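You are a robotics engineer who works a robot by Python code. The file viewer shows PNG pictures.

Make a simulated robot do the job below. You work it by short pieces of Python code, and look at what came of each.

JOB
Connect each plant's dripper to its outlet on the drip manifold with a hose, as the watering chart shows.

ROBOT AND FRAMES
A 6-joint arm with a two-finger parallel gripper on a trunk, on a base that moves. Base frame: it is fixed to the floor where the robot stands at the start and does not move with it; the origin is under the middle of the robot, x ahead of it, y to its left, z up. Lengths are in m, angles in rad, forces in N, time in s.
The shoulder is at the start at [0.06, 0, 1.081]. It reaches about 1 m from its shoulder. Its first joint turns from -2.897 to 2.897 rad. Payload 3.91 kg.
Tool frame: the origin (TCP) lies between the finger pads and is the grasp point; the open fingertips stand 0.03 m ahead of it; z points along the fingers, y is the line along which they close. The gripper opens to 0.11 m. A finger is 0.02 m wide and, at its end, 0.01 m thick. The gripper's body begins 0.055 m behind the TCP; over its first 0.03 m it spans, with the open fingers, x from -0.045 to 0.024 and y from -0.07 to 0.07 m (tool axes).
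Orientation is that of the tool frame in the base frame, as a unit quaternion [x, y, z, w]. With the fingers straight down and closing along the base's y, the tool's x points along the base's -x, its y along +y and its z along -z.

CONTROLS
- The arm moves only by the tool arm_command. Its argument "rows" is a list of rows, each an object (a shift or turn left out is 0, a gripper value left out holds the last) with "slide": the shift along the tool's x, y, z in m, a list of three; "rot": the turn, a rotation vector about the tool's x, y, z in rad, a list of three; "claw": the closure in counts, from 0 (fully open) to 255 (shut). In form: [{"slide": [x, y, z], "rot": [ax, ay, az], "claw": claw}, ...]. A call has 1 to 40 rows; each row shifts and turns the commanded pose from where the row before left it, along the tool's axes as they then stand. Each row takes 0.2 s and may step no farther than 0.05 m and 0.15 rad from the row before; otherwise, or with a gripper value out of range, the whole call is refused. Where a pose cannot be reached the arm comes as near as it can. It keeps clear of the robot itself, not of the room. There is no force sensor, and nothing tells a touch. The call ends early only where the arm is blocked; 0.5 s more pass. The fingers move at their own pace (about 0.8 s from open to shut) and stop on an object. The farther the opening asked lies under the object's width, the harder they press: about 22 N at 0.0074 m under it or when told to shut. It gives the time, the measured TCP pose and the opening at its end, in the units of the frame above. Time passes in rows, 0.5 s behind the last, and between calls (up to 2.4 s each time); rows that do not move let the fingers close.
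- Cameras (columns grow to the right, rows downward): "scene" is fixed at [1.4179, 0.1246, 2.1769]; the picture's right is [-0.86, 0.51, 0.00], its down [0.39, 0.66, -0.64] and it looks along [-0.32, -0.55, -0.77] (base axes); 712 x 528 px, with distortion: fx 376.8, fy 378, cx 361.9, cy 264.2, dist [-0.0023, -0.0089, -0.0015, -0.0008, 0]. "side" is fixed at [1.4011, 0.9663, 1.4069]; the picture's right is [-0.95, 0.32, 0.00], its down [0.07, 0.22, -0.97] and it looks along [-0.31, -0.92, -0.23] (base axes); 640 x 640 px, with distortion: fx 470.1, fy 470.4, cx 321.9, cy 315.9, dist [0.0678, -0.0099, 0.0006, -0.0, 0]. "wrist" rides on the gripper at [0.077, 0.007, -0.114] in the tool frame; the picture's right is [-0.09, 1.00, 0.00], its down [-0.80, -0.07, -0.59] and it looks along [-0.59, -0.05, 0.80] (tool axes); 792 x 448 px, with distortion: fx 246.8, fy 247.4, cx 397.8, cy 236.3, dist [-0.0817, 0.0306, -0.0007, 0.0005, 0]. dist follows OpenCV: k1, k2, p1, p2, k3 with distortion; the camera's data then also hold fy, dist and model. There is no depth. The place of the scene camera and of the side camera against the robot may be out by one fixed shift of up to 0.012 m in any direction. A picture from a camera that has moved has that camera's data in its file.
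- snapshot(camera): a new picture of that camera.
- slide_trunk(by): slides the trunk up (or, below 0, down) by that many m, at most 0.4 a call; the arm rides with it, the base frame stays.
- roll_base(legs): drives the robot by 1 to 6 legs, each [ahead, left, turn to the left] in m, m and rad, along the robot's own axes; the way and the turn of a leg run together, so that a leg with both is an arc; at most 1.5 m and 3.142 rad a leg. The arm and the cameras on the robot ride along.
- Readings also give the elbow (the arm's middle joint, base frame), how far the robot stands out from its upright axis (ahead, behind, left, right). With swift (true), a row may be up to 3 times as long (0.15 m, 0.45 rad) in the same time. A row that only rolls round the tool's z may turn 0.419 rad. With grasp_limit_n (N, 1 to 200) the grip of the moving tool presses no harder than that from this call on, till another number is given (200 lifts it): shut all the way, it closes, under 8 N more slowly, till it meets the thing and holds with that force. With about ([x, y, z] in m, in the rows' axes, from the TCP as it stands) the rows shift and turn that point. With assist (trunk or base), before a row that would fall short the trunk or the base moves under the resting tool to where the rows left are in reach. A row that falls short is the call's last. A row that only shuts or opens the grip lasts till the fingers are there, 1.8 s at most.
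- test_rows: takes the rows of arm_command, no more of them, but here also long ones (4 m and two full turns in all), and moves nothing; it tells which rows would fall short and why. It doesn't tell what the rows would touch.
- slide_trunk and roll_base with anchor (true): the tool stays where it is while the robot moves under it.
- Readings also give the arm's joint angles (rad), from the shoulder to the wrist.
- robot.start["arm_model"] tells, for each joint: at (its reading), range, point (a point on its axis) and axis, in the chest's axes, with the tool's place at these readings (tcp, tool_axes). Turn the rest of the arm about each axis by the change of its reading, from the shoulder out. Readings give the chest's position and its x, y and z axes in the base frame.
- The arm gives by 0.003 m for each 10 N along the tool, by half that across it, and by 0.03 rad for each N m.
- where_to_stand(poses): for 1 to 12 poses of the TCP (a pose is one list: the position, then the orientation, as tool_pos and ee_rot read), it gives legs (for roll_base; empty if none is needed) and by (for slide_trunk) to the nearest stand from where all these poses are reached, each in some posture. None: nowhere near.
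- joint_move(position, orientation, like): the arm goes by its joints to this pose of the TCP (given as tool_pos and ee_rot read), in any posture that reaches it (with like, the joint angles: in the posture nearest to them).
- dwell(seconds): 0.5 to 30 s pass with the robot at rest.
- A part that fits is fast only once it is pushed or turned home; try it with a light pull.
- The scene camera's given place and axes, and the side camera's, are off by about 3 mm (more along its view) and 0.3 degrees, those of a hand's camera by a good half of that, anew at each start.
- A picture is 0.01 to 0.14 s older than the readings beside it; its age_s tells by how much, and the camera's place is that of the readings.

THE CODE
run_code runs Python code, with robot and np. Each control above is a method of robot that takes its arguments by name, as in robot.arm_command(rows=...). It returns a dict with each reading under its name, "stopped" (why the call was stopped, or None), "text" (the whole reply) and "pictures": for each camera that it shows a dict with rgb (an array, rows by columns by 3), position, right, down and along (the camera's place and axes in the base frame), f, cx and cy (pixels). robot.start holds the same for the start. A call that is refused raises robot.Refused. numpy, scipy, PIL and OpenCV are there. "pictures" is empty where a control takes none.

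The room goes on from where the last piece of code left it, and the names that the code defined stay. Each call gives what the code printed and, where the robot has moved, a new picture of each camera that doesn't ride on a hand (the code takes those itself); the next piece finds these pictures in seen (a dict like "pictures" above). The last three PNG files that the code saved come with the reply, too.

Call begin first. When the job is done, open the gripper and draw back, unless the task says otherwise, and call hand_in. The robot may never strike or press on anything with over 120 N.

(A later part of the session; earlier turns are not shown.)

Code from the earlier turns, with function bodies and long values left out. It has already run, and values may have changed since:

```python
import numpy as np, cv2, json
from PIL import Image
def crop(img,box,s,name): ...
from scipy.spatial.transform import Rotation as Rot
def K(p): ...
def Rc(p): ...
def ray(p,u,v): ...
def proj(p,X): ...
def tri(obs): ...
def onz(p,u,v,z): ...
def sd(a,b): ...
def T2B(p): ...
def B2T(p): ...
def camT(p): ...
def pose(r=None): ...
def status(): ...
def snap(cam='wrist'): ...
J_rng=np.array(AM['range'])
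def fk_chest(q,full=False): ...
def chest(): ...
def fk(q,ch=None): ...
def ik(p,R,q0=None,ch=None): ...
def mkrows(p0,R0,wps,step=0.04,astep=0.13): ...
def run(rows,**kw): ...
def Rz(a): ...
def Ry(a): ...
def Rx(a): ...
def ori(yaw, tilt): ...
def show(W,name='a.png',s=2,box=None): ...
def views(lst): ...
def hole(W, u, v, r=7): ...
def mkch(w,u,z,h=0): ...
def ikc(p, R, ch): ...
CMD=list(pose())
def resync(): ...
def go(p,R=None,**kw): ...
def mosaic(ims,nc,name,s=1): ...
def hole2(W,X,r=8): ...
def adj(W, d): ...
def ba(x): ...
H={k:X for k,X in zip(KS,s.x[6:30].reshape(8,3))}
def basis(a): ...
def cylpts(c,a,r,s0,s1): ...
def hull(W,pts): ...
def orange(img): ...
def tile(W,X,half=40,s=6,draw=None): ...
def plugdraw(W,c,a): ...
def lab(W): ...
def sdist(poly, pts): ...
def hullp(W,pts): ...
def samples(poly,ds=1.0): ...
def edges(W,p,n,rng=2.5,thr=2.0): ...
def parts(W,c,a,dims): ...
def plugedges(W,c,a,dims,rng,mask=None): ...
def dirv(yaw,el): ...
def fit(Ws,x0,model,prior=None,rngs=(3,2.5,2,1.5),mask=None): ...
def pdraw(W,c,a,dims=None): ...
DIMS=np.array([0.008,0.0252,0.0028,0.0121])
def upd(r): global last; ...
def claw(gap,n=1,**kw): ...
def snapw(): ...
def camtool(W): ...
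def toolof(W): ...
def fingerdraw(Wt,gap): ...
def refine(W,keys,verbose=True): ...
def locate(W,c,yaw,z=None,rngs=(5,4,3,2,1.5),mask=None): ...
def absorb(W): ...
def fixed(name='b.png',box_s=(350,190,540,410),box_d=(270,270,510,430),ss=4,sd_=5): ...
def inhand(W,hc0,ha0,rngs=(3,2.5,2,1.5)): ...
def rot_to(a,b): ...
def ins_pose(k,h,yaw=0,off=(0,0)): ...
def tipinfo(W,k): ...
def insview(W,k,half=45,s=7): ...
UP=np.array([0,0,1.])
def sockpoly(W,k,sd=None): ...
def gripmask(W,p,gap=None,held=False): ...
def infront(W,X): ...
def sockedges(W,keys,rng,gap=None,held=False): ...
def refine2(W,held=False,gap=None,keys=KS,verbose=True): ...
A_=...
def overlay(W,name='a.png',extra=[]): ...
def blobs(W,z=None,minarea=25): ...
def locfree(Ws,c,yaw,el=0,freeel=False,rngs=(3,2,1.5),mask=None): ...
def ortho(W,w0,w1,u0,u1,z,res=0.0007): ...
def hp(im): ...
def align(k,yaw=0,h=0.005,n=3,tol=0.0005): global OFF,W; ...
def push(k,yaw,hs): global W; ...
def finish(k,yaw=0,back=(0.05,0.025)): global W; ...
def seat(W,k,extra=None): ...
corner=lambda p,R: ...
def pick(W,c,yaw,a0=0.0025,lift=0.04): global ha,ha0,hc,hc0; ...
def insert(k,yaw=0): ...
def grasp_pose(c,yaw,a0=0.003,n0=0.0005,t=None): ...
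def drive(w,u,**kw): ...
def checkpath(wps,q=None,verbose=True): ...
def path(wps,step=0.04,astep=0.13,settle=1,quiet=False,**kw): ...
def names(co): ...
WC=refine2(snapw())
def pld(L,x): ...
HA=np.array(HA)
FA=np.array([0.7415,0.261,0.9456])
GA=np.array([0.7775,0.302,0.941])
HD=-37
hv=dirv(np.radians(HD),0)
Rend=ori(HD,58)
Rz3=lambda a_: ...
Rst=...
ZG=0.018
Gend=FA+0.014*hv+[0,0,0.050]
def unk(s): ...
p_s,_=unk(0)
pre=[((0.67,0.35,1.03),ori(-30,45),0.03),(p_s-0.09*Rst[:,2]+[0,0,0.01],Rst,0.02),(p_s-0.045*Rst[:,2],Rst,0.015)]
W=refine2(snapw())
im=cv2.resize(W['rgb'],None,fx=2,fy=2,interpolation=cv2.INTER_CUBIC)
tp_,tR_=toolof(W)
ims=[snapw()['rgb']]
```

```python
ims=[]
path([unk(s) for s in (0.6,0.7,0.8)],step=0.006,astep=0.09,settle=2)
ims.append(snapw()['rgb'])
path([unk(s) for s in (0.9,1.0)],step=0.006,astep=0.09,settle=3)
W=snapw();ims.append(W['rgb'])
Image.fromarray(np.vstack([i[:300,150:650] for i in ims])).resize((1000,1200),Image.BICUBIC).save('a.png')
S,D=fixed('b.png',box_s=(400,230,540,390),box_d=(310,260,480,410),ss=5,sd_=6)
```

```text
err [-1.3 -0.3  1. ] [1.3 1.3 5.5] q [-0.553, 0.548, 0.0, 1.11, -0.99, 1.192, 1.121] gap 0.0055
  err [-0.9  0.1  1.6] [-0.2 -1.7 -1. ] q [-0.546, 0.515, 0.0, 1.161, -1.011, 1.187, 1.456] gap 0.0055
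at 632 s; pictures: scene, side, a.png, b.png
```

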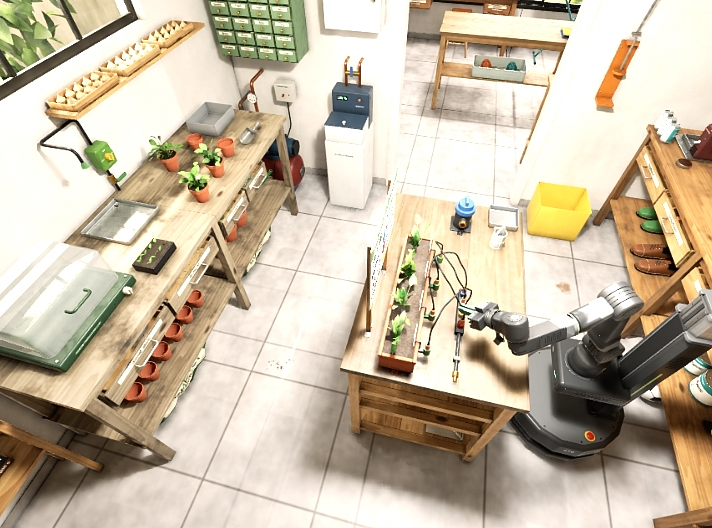

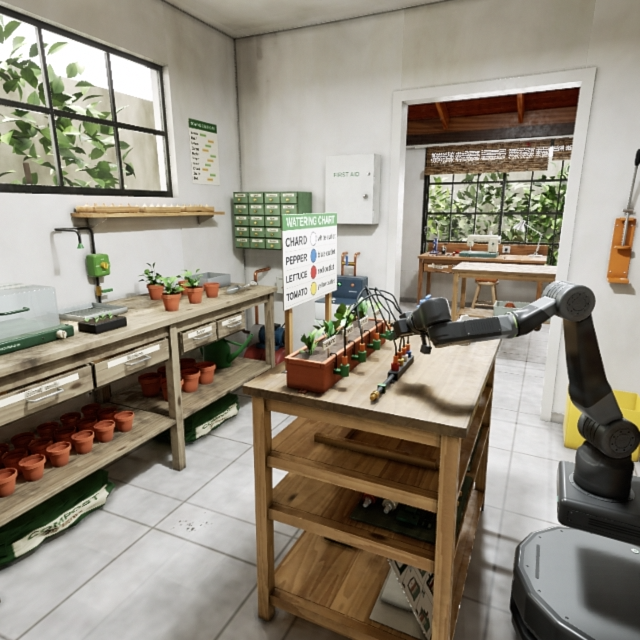

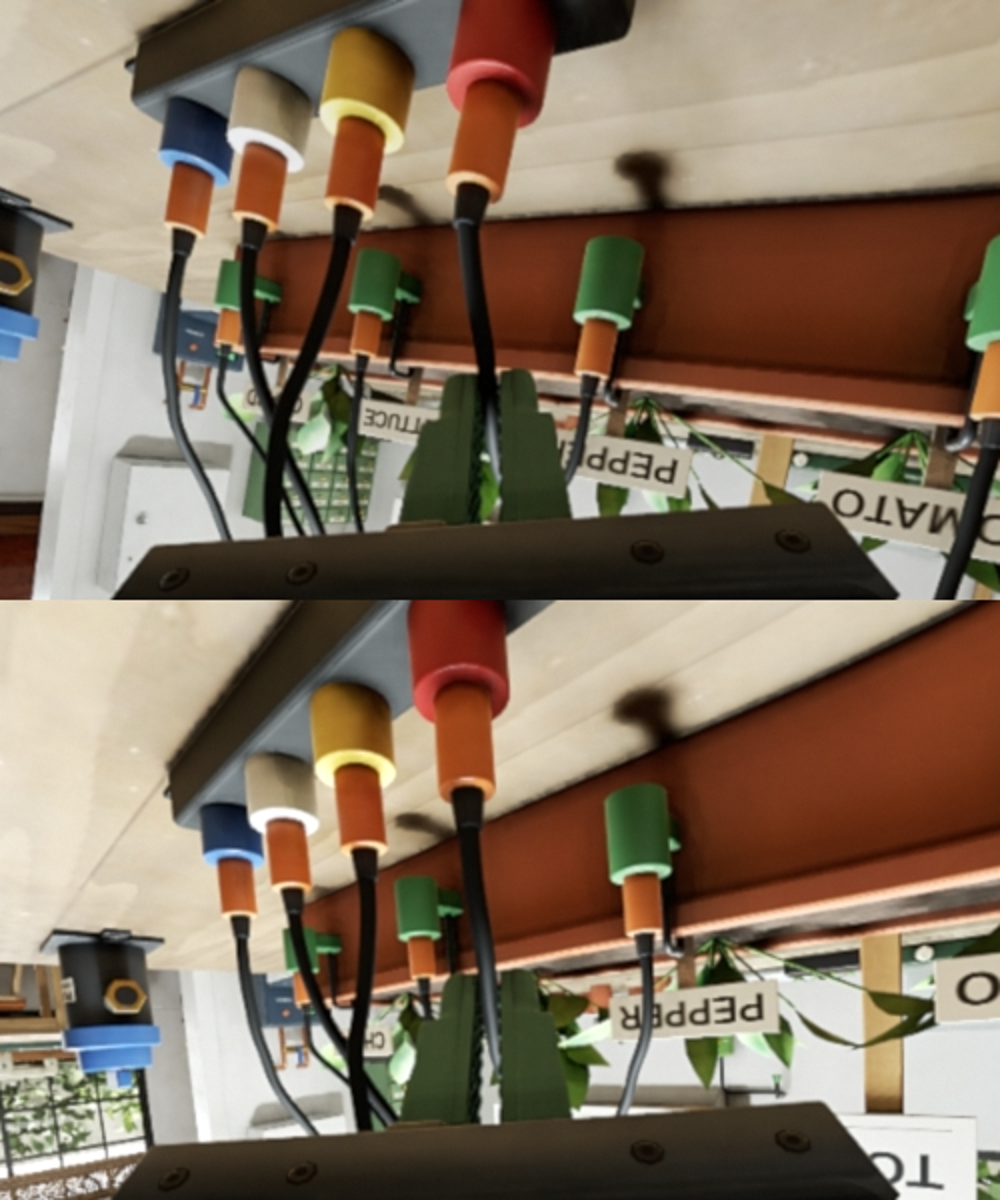

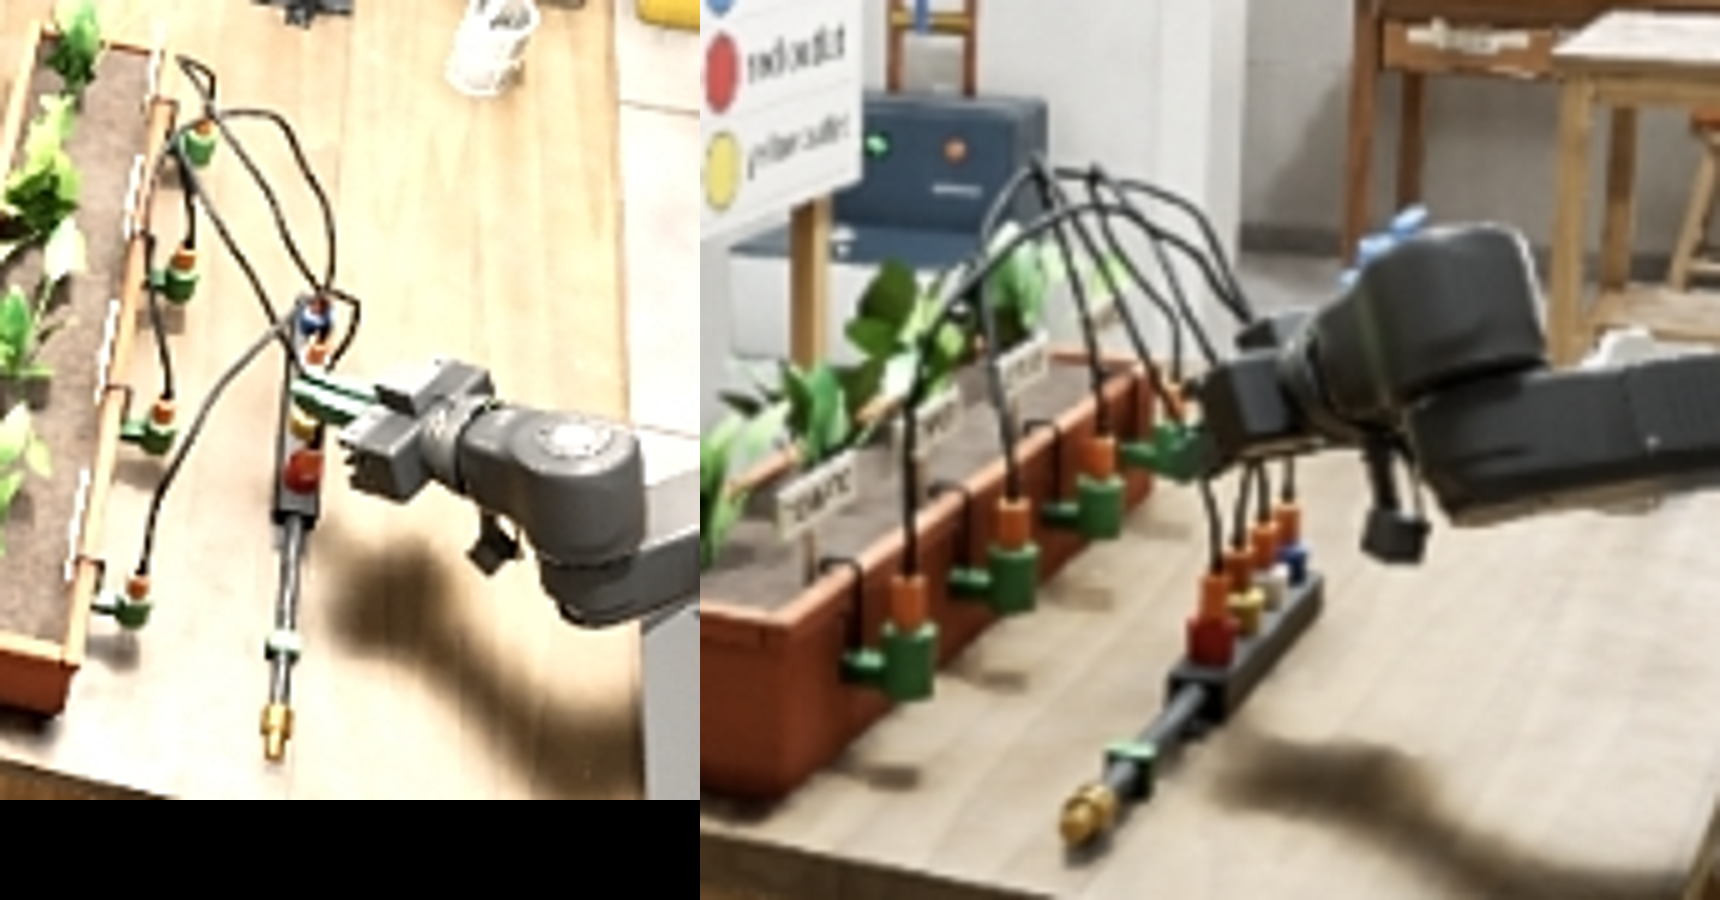

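```python
upd(robot.dwell(seconds=1.5))
claw(0.012,3);claw(0.022,3)
ims=[snapw()['rgb']]
go(CMD[0]-0.075*hv+[0,0,0.01],step=0.012,settle=2)
upd(robot.dwell(seconds=3))
W=snapw();ims.append(W['rgb'])
Image.fromarray(np.vstack([i[:300,150:650] for i in ims])).resize((1000,1200),Image.BICUBIC).save('a.png')
S,D=fixed('b.png',box_s=(400,230,540,390),box_d=(310,260,480,410),ss=5,sd_=6)
```

```text
claw 227 gap 0.0114
  claw 204 gap 0.0215
  err [ 0.1  1.2 -0.8] [-2.1  1.  -1.2] q [-0.686, 0.447, 0.0, 1.234, -1.023, 1.304, 1.536] gap 0.0215
at 641 s; pictures: scene, side, a.png, b.png
```

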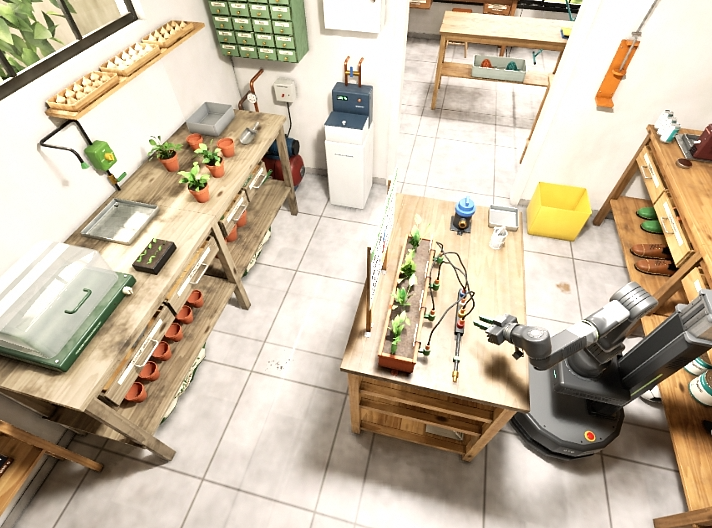

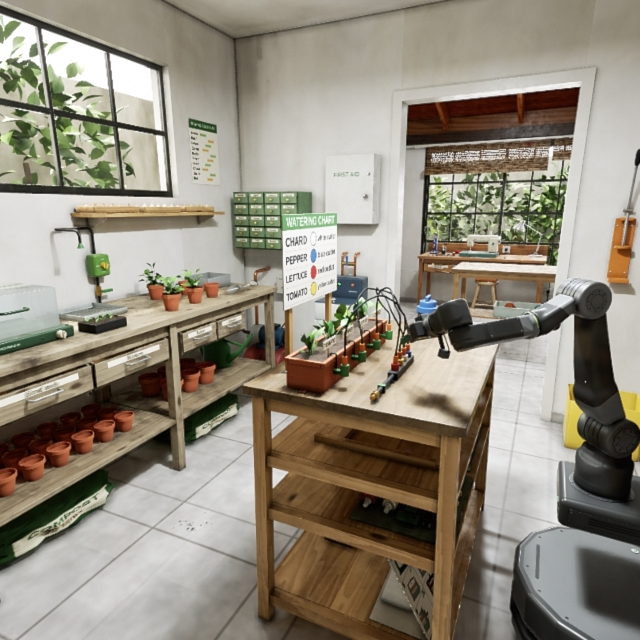

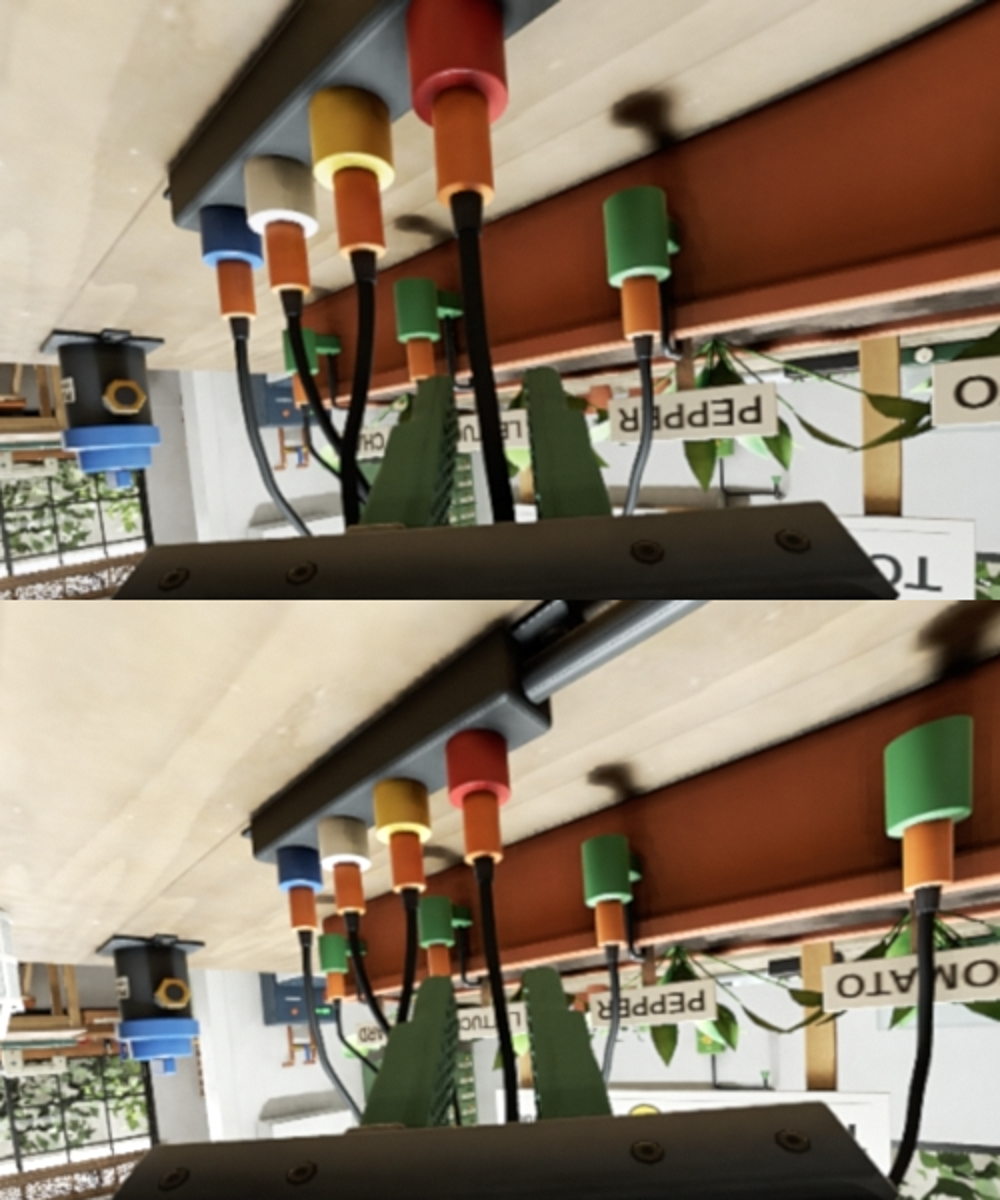

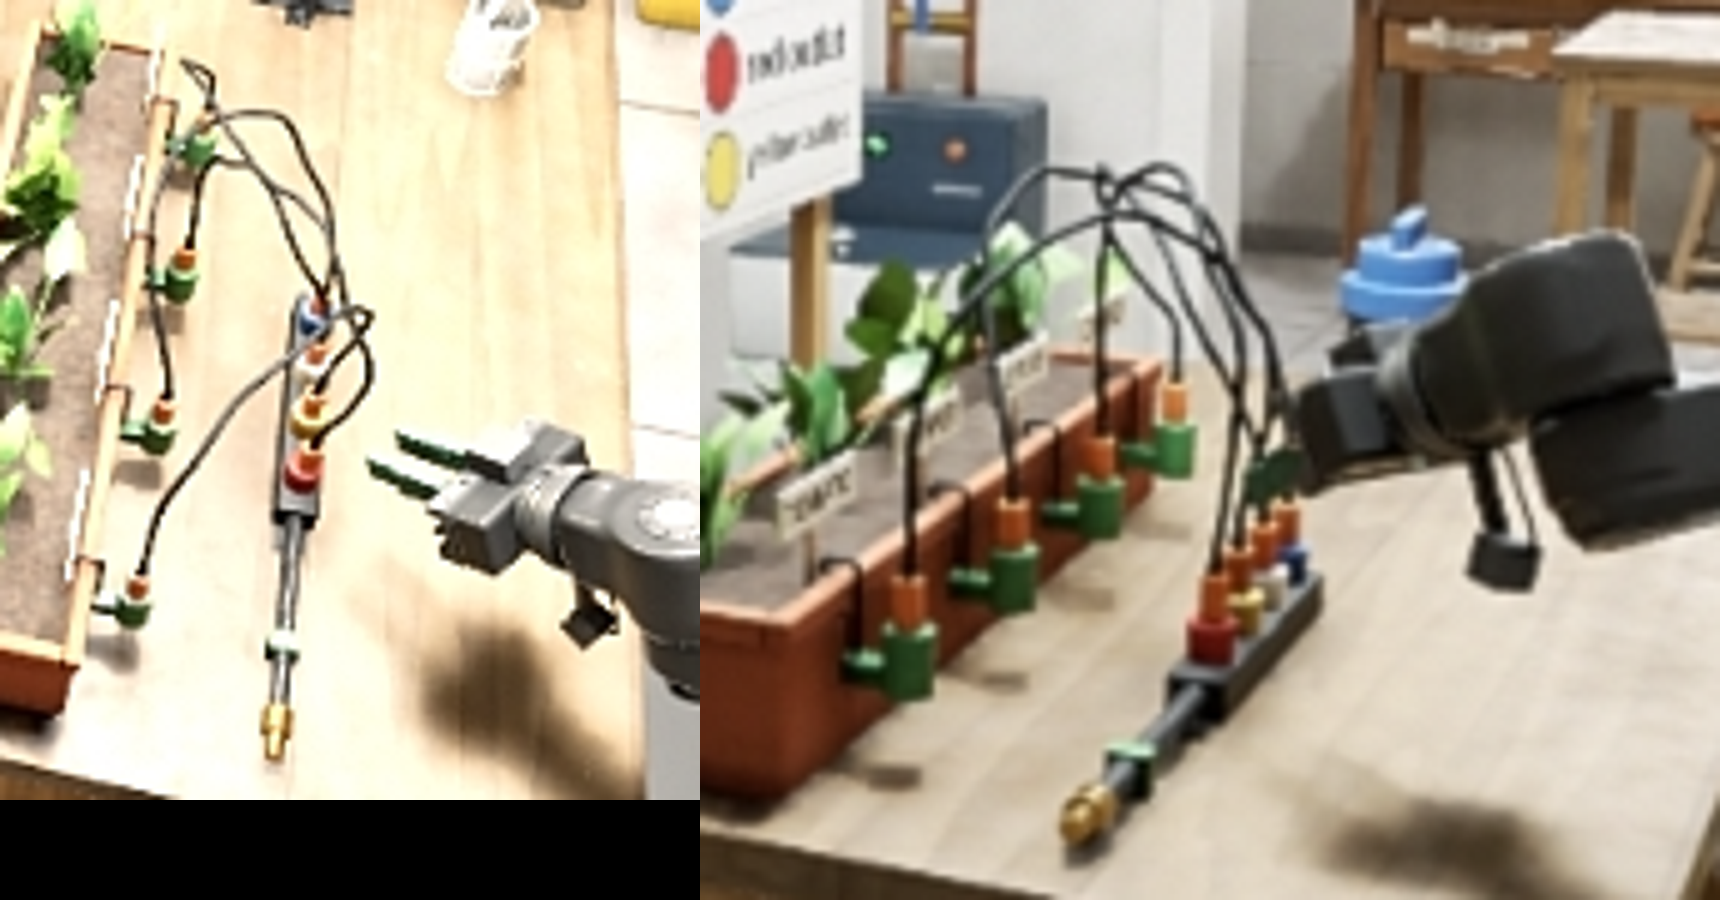

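```python
wps=[((0.63,0.30,1.01),ori(-25,52),0.02),((0.635,0.185,0.985),ori(0,45),0.025)]
checkpath(wps);path(wps,settle=1)
claw(0.11,2)
upd(robot.dwell(seconds=20))
W=refine2(snapw());show(W,'a.png')
```

```text
chk [0.63 0.3  1.01] [-0.7   0.28  0.    1.41 -0.89  1.15  1.39] err 0.0 j6 1.15 1.28
  chk [0.635 0.185 0.985] [-0.34  0.12  0.    1.52 -0.34  0.77  0.49] err 0.0 j6 0.77 1.09
  err [ 0.1  0.6 -0.7] [-3.6  0.5 -0.9] q [-0.344, 0.122, 0.0, 1.515, -0.34, 0.782, 0.487] gap 0.0215
  claw 0 gap 0.1098
  refine2 {'blue': 53, 'wh': 53, 'yel': 55, 'red': 55, 'cha': 21, 'let': 47, 'pep': 48, 'tom': 40} [-0.6 -0.2  0.2 -0.5 -0.2 -0.1] med 0.22
at 665 s; pictures: scene, side, a.png
```

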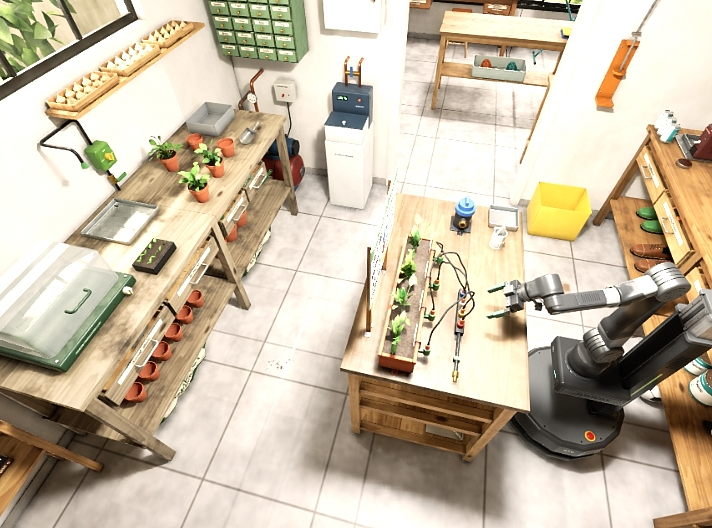

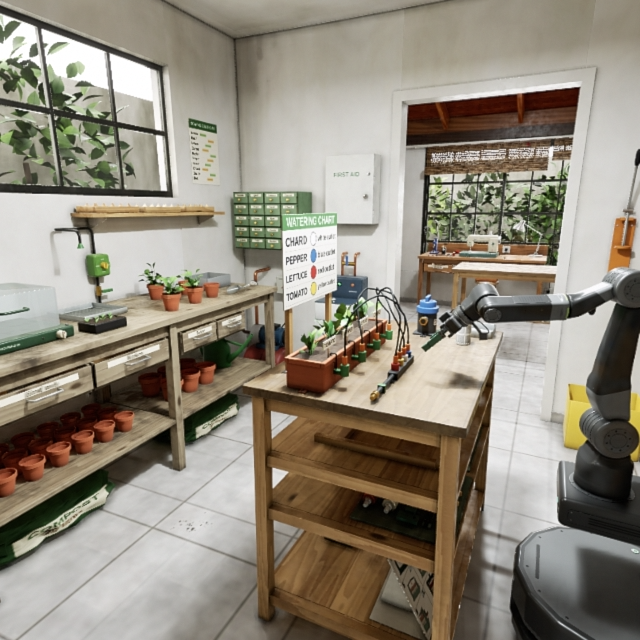

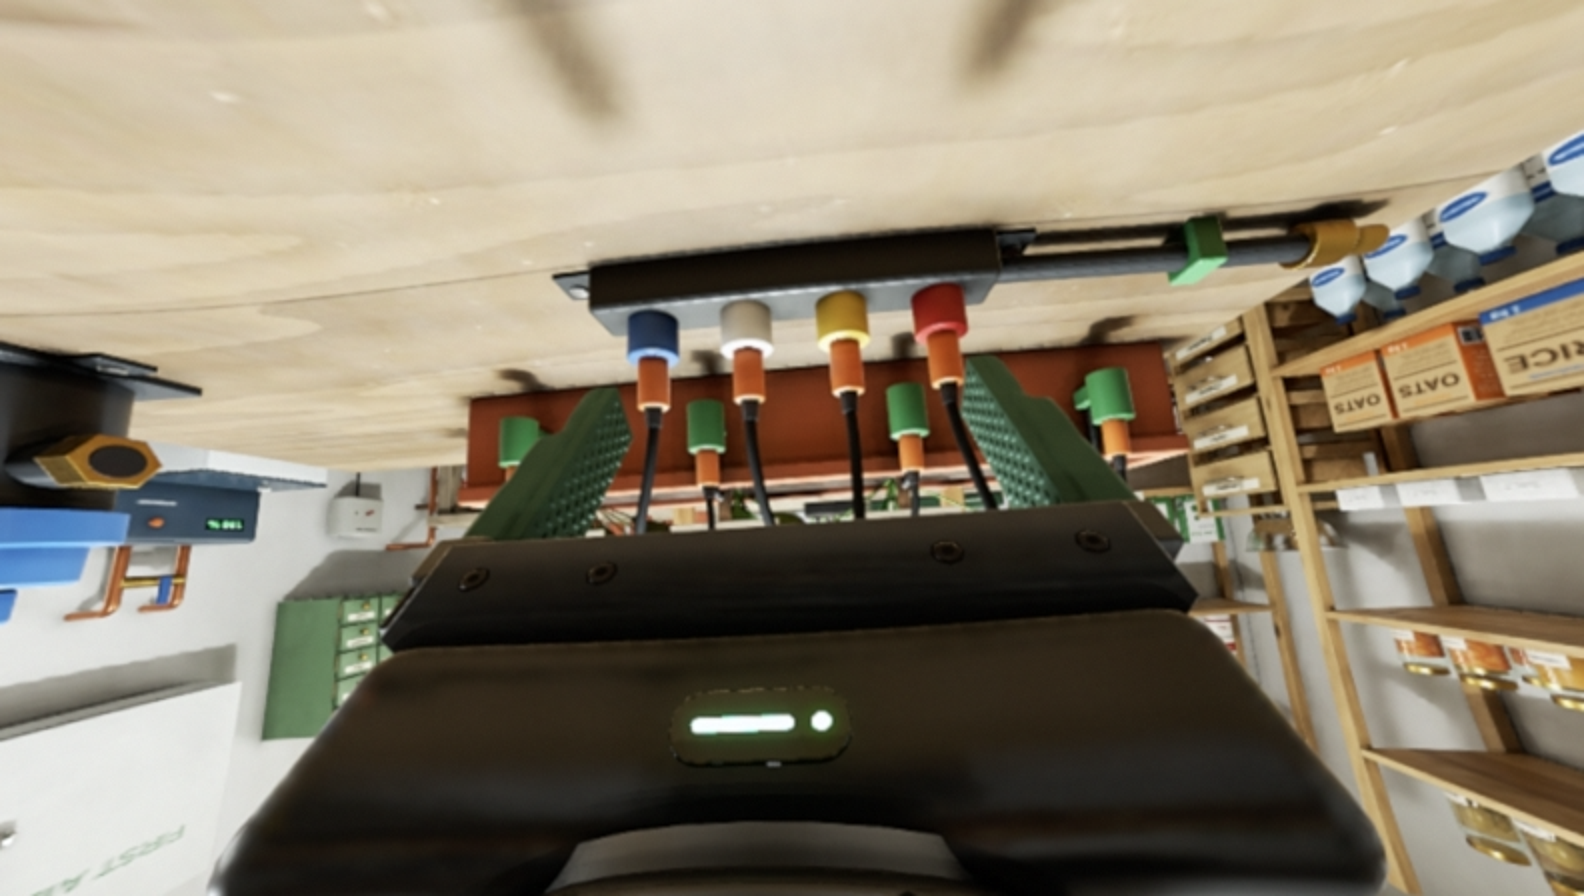

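```python
wps=[((0.65,0.185,0.975),ori(0,62),0.02)]
checkpath(wps);path(wps,astep=0.08,settle=3)
W=refine2(snapw());show(W,'b.png',box=(150,0,650,280),s=3)
tl=[]
for kk in ['blue','wh','yel','red','cha','let','pep','tom']:
    cc=H[kk]+[0,0,DIMS[1]/2]
    tl.append(np.hstack([tile(W,cc,22,5),tile(W,cc,22,5,pdraw(W,cc,-UP)[:1])])[::-1,::-1])
Image.fromarray(np.vstack([np.hstack(tl[:4]),np.hstack(tl[4:])])).save('a.png')
```

```text
chk [0.65  0.185 0.975] [-0.29  0.12  0.    1.78 -0.96  0.31  1.08] err 0.0 j6 0.31 0.72
  err [-0.   1.1 -1.4] [ 1.7  0.8 -3.7] q [-0.295, 0.113, 0.0, 1.778, -0.946, 0.314, 1.065] gap 0.1098
  refine2 {'blue': 62, 'wh': 63, 'yel': 64, 'red': 66, 'cha': 51, 'let': 52, 'pep': 53, 'tom': 56} [-0.3 -0.5 -0.1 -1.   0.6 -0.2] med 0.3
at 667 s; pictures: scene, side, b.png, a.png
```

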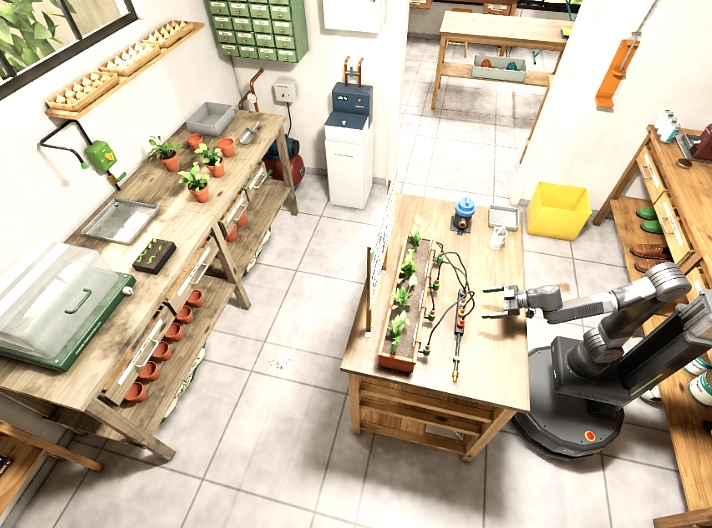

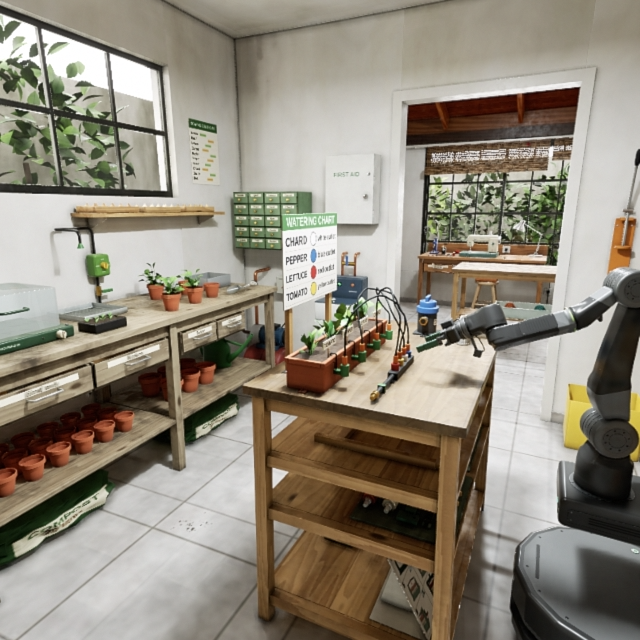

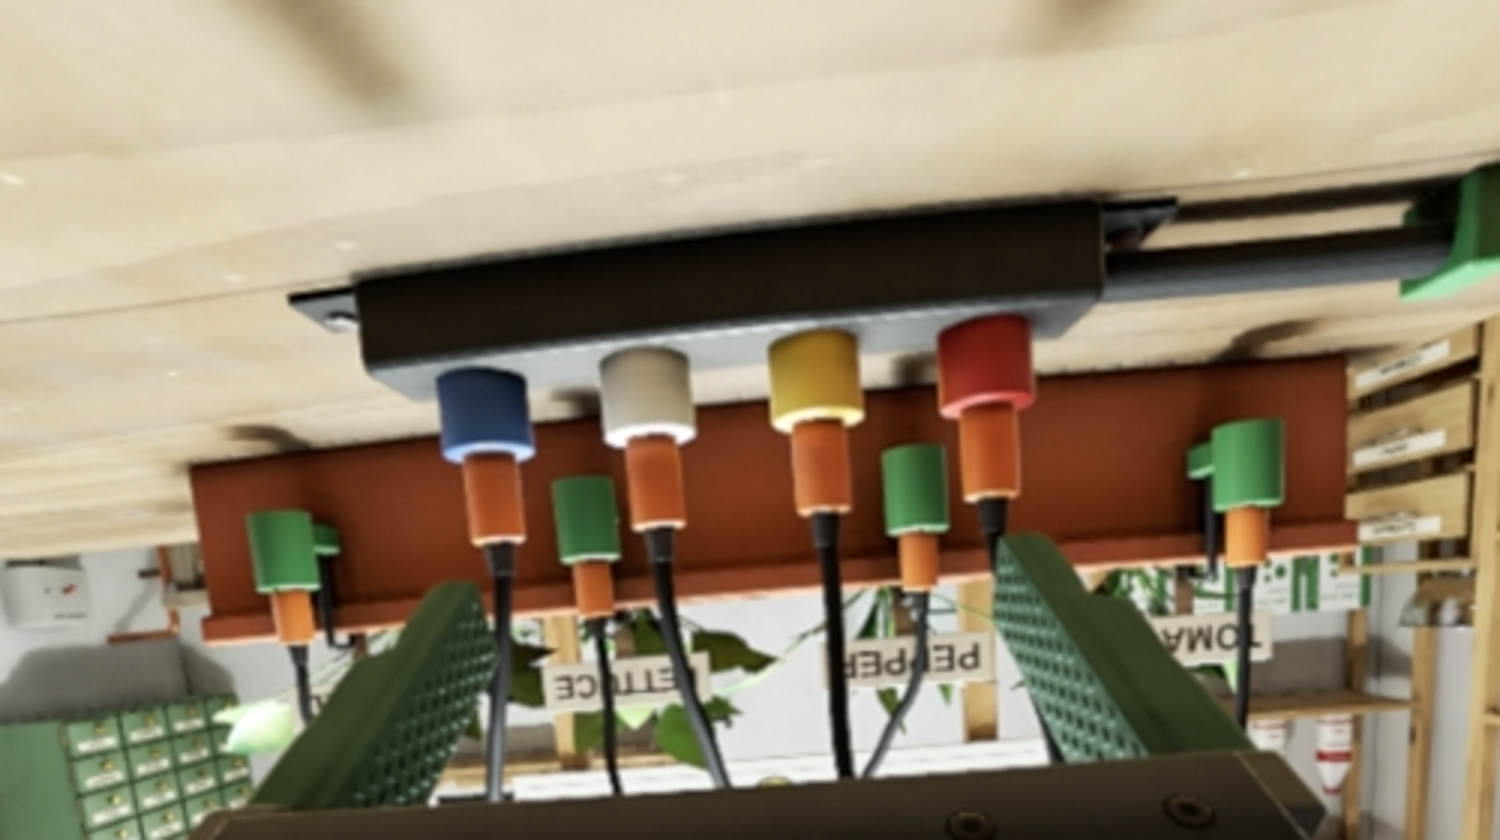

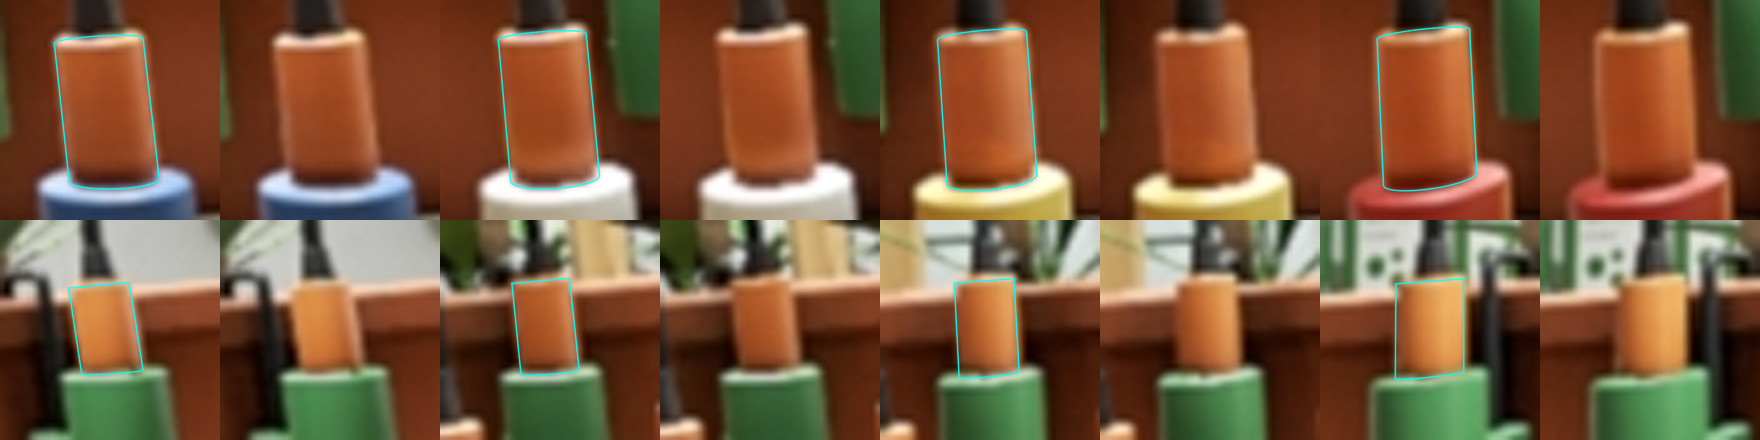

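```python
wps=[((0.61,0.185,1.02),ori(0,52),0.02),((0.53,0.185,1.12),ori(0,55),0.03),((0.47,0.185,1.22),ori(0,58),0.03)]
checkpath(wps);path(wps,astep=0.08,settle=3)
upd(robot.dwell(seconds=5));status()
W=snapw();Image.fromarray(W['rgb'][::-1,::-1]).crop((170,150,630,448)).resize((1610,1043),Image.BICUBIC).save('a.png')
S,D=fixed('b.png',box_s=(370,190,540,410),box_d=(270,200,510,420),ss=4,sd_=4)
s0=robot.start['pictures']['scene']['rgb'];d0=robot.start['pictures']['side']['rgb']
A_=np.hstack([s0[170:420,330:560],S['rgb'][170:420,330:560]])
Image.fromarray(A_).resize((A_.shape[1]*4,A_.shape[0]*4),Image.BICUBIC).save('c.png')
```

```text
chk [0.61  0.185 1.02 ] [-0.38  0.02  0.    1.59 -0.45  0.71  0.59] err 0.0 j6 0.36 0.71
  chk [0.53  0.185 1.12 ] [-0.5  -0.17  0.    1.48 -0.49  0.98  0.59] err 0.0 j6 0.74 0.98
  chk [0.47  0.185 1.22 ] [-0.67 -0.23  0.    1.27 -0.58  1.26  0.59] err 0.0 j6 1.02 1.26
time_s: 669.8
tool_pos: [0.4946, -0.2191, 1.151]
ee_rot: [0.33, 0.82, -0.176, 0.433]
finger_gap: 0.1098
joint angles: [-0.553, -0.201, 0.0, 1.424, -0.51, 1.08, 0.586]
elbow: [0.0474, 0.0295, 1.1607]
out of reach, approached as far as the arm can: row 11 (row 11: the arm would meet the robot's body; short by 0.021 m and 0.017 rad)
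joints allow a turn about the tool's z of: [2.269, -3.491]
trunk travel left (down, up): [-0.165, 0.375]
robot x, y, heading: [0.1375, 0.0425, -0.775]
stands out: [0.468, 0.28, 0.28, 0.28]
chest position: [0.1374, 0.0411, 0.7489]
chest axes: [[0.7148, -0.6993, 0.0003], [0.6993, 0.7148, 0.0], [-0.0003, 0.0002, 1.0]]
Traceback (most recent call last):
  File "code120", line 2, in <module>
    checkpath(wps);path(wps,astep=0.08,settle=3)
                   ~~~~^^^^^^^^^^^^^^^^^^^^^^^^^
  File "code65", line 22, in path
    print(r['text']);resync();raise RuntimeError('fell short')
                              ^^^^^^^^^^^^^^^^^^^^^^^^^^^^^^^^
RuntimeError: fell short
at 670 s; pictures: scene, side
```

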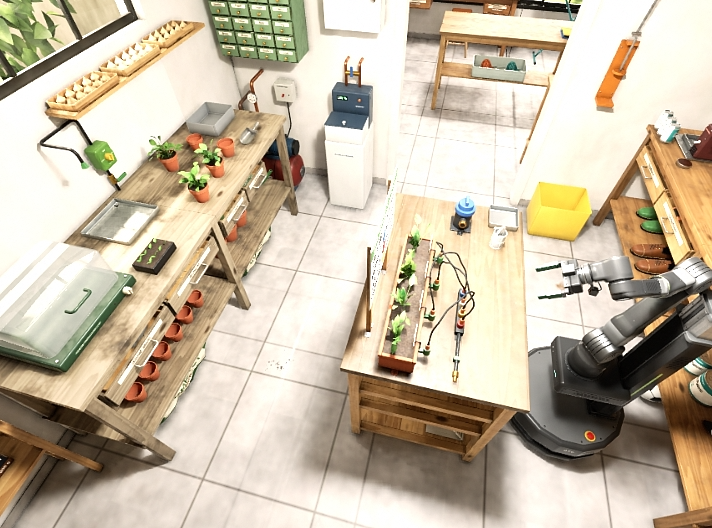

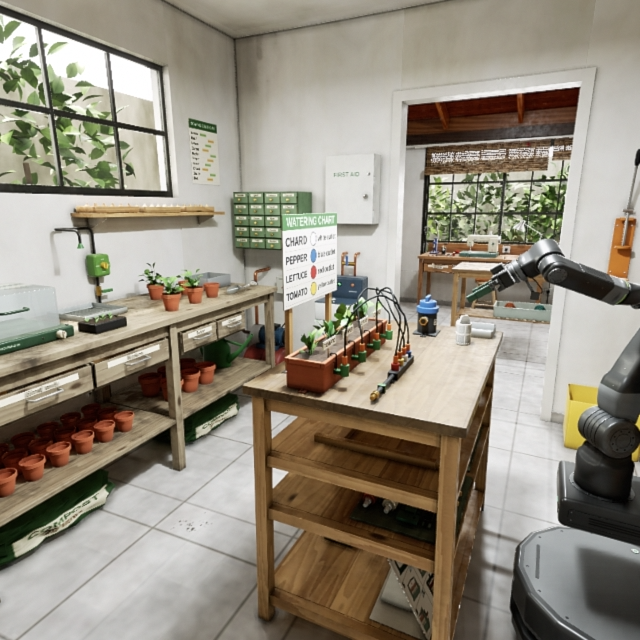

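```python
wps=[((0.555,0.185,1.20),ori(0,58),0.02)]
print(robot.test_rows(rows=mkrows(CMD[0],CMD[1],wps,0.02,0.08))['text'])
path(wps,astep=0.08,settle=3)
upd(robot.dwell(seconds=5));status()
W=snapw();Image.fromarray(W['rgb'][::-1,::-1]).crop((170,180,630,448)).resize((1610,938),Image.BICUBIC).save('a.png')
S,D=fixed('b.png',box_s=(370,190,540,410),box_d=(270,200,510,420),ss=4,sd_=4)
s0=robot.start['pictures']['scene']['rgb']
A_=np.hstack([s0[170:420,330:560],S['rgb'][170:420,330:560]])
Image.fromarray(A_).resize((A_.shape[1]*4,A_.shape[0]*4),Image.BICUBIC).save('c.png')
```

```text
every row is in reach
  err [ 1.9 -0.7  0.6] [ 0.5 -2.6  3.9] q [-0.464, -0.077, 0.0, 1.204, -0.436, 1.089, 0.466] gap 0.1098
t 676.3 p [0.5569 0.1843 1.2005] x [-0.5277 -0.0016 -0.8494] y [-0.0039  1.      0.0005] z [ 0.8494  0.0035 -0.5278] gap 0.1098 q [-0.464, -0.077, 0.0, 1.204, -0.436, 1.089, 0.468] base [0.0694 0.1261] -0.007 chest z 0.7489
at 676 s; pictures: scene, side, a.png, b.png, c.png
```

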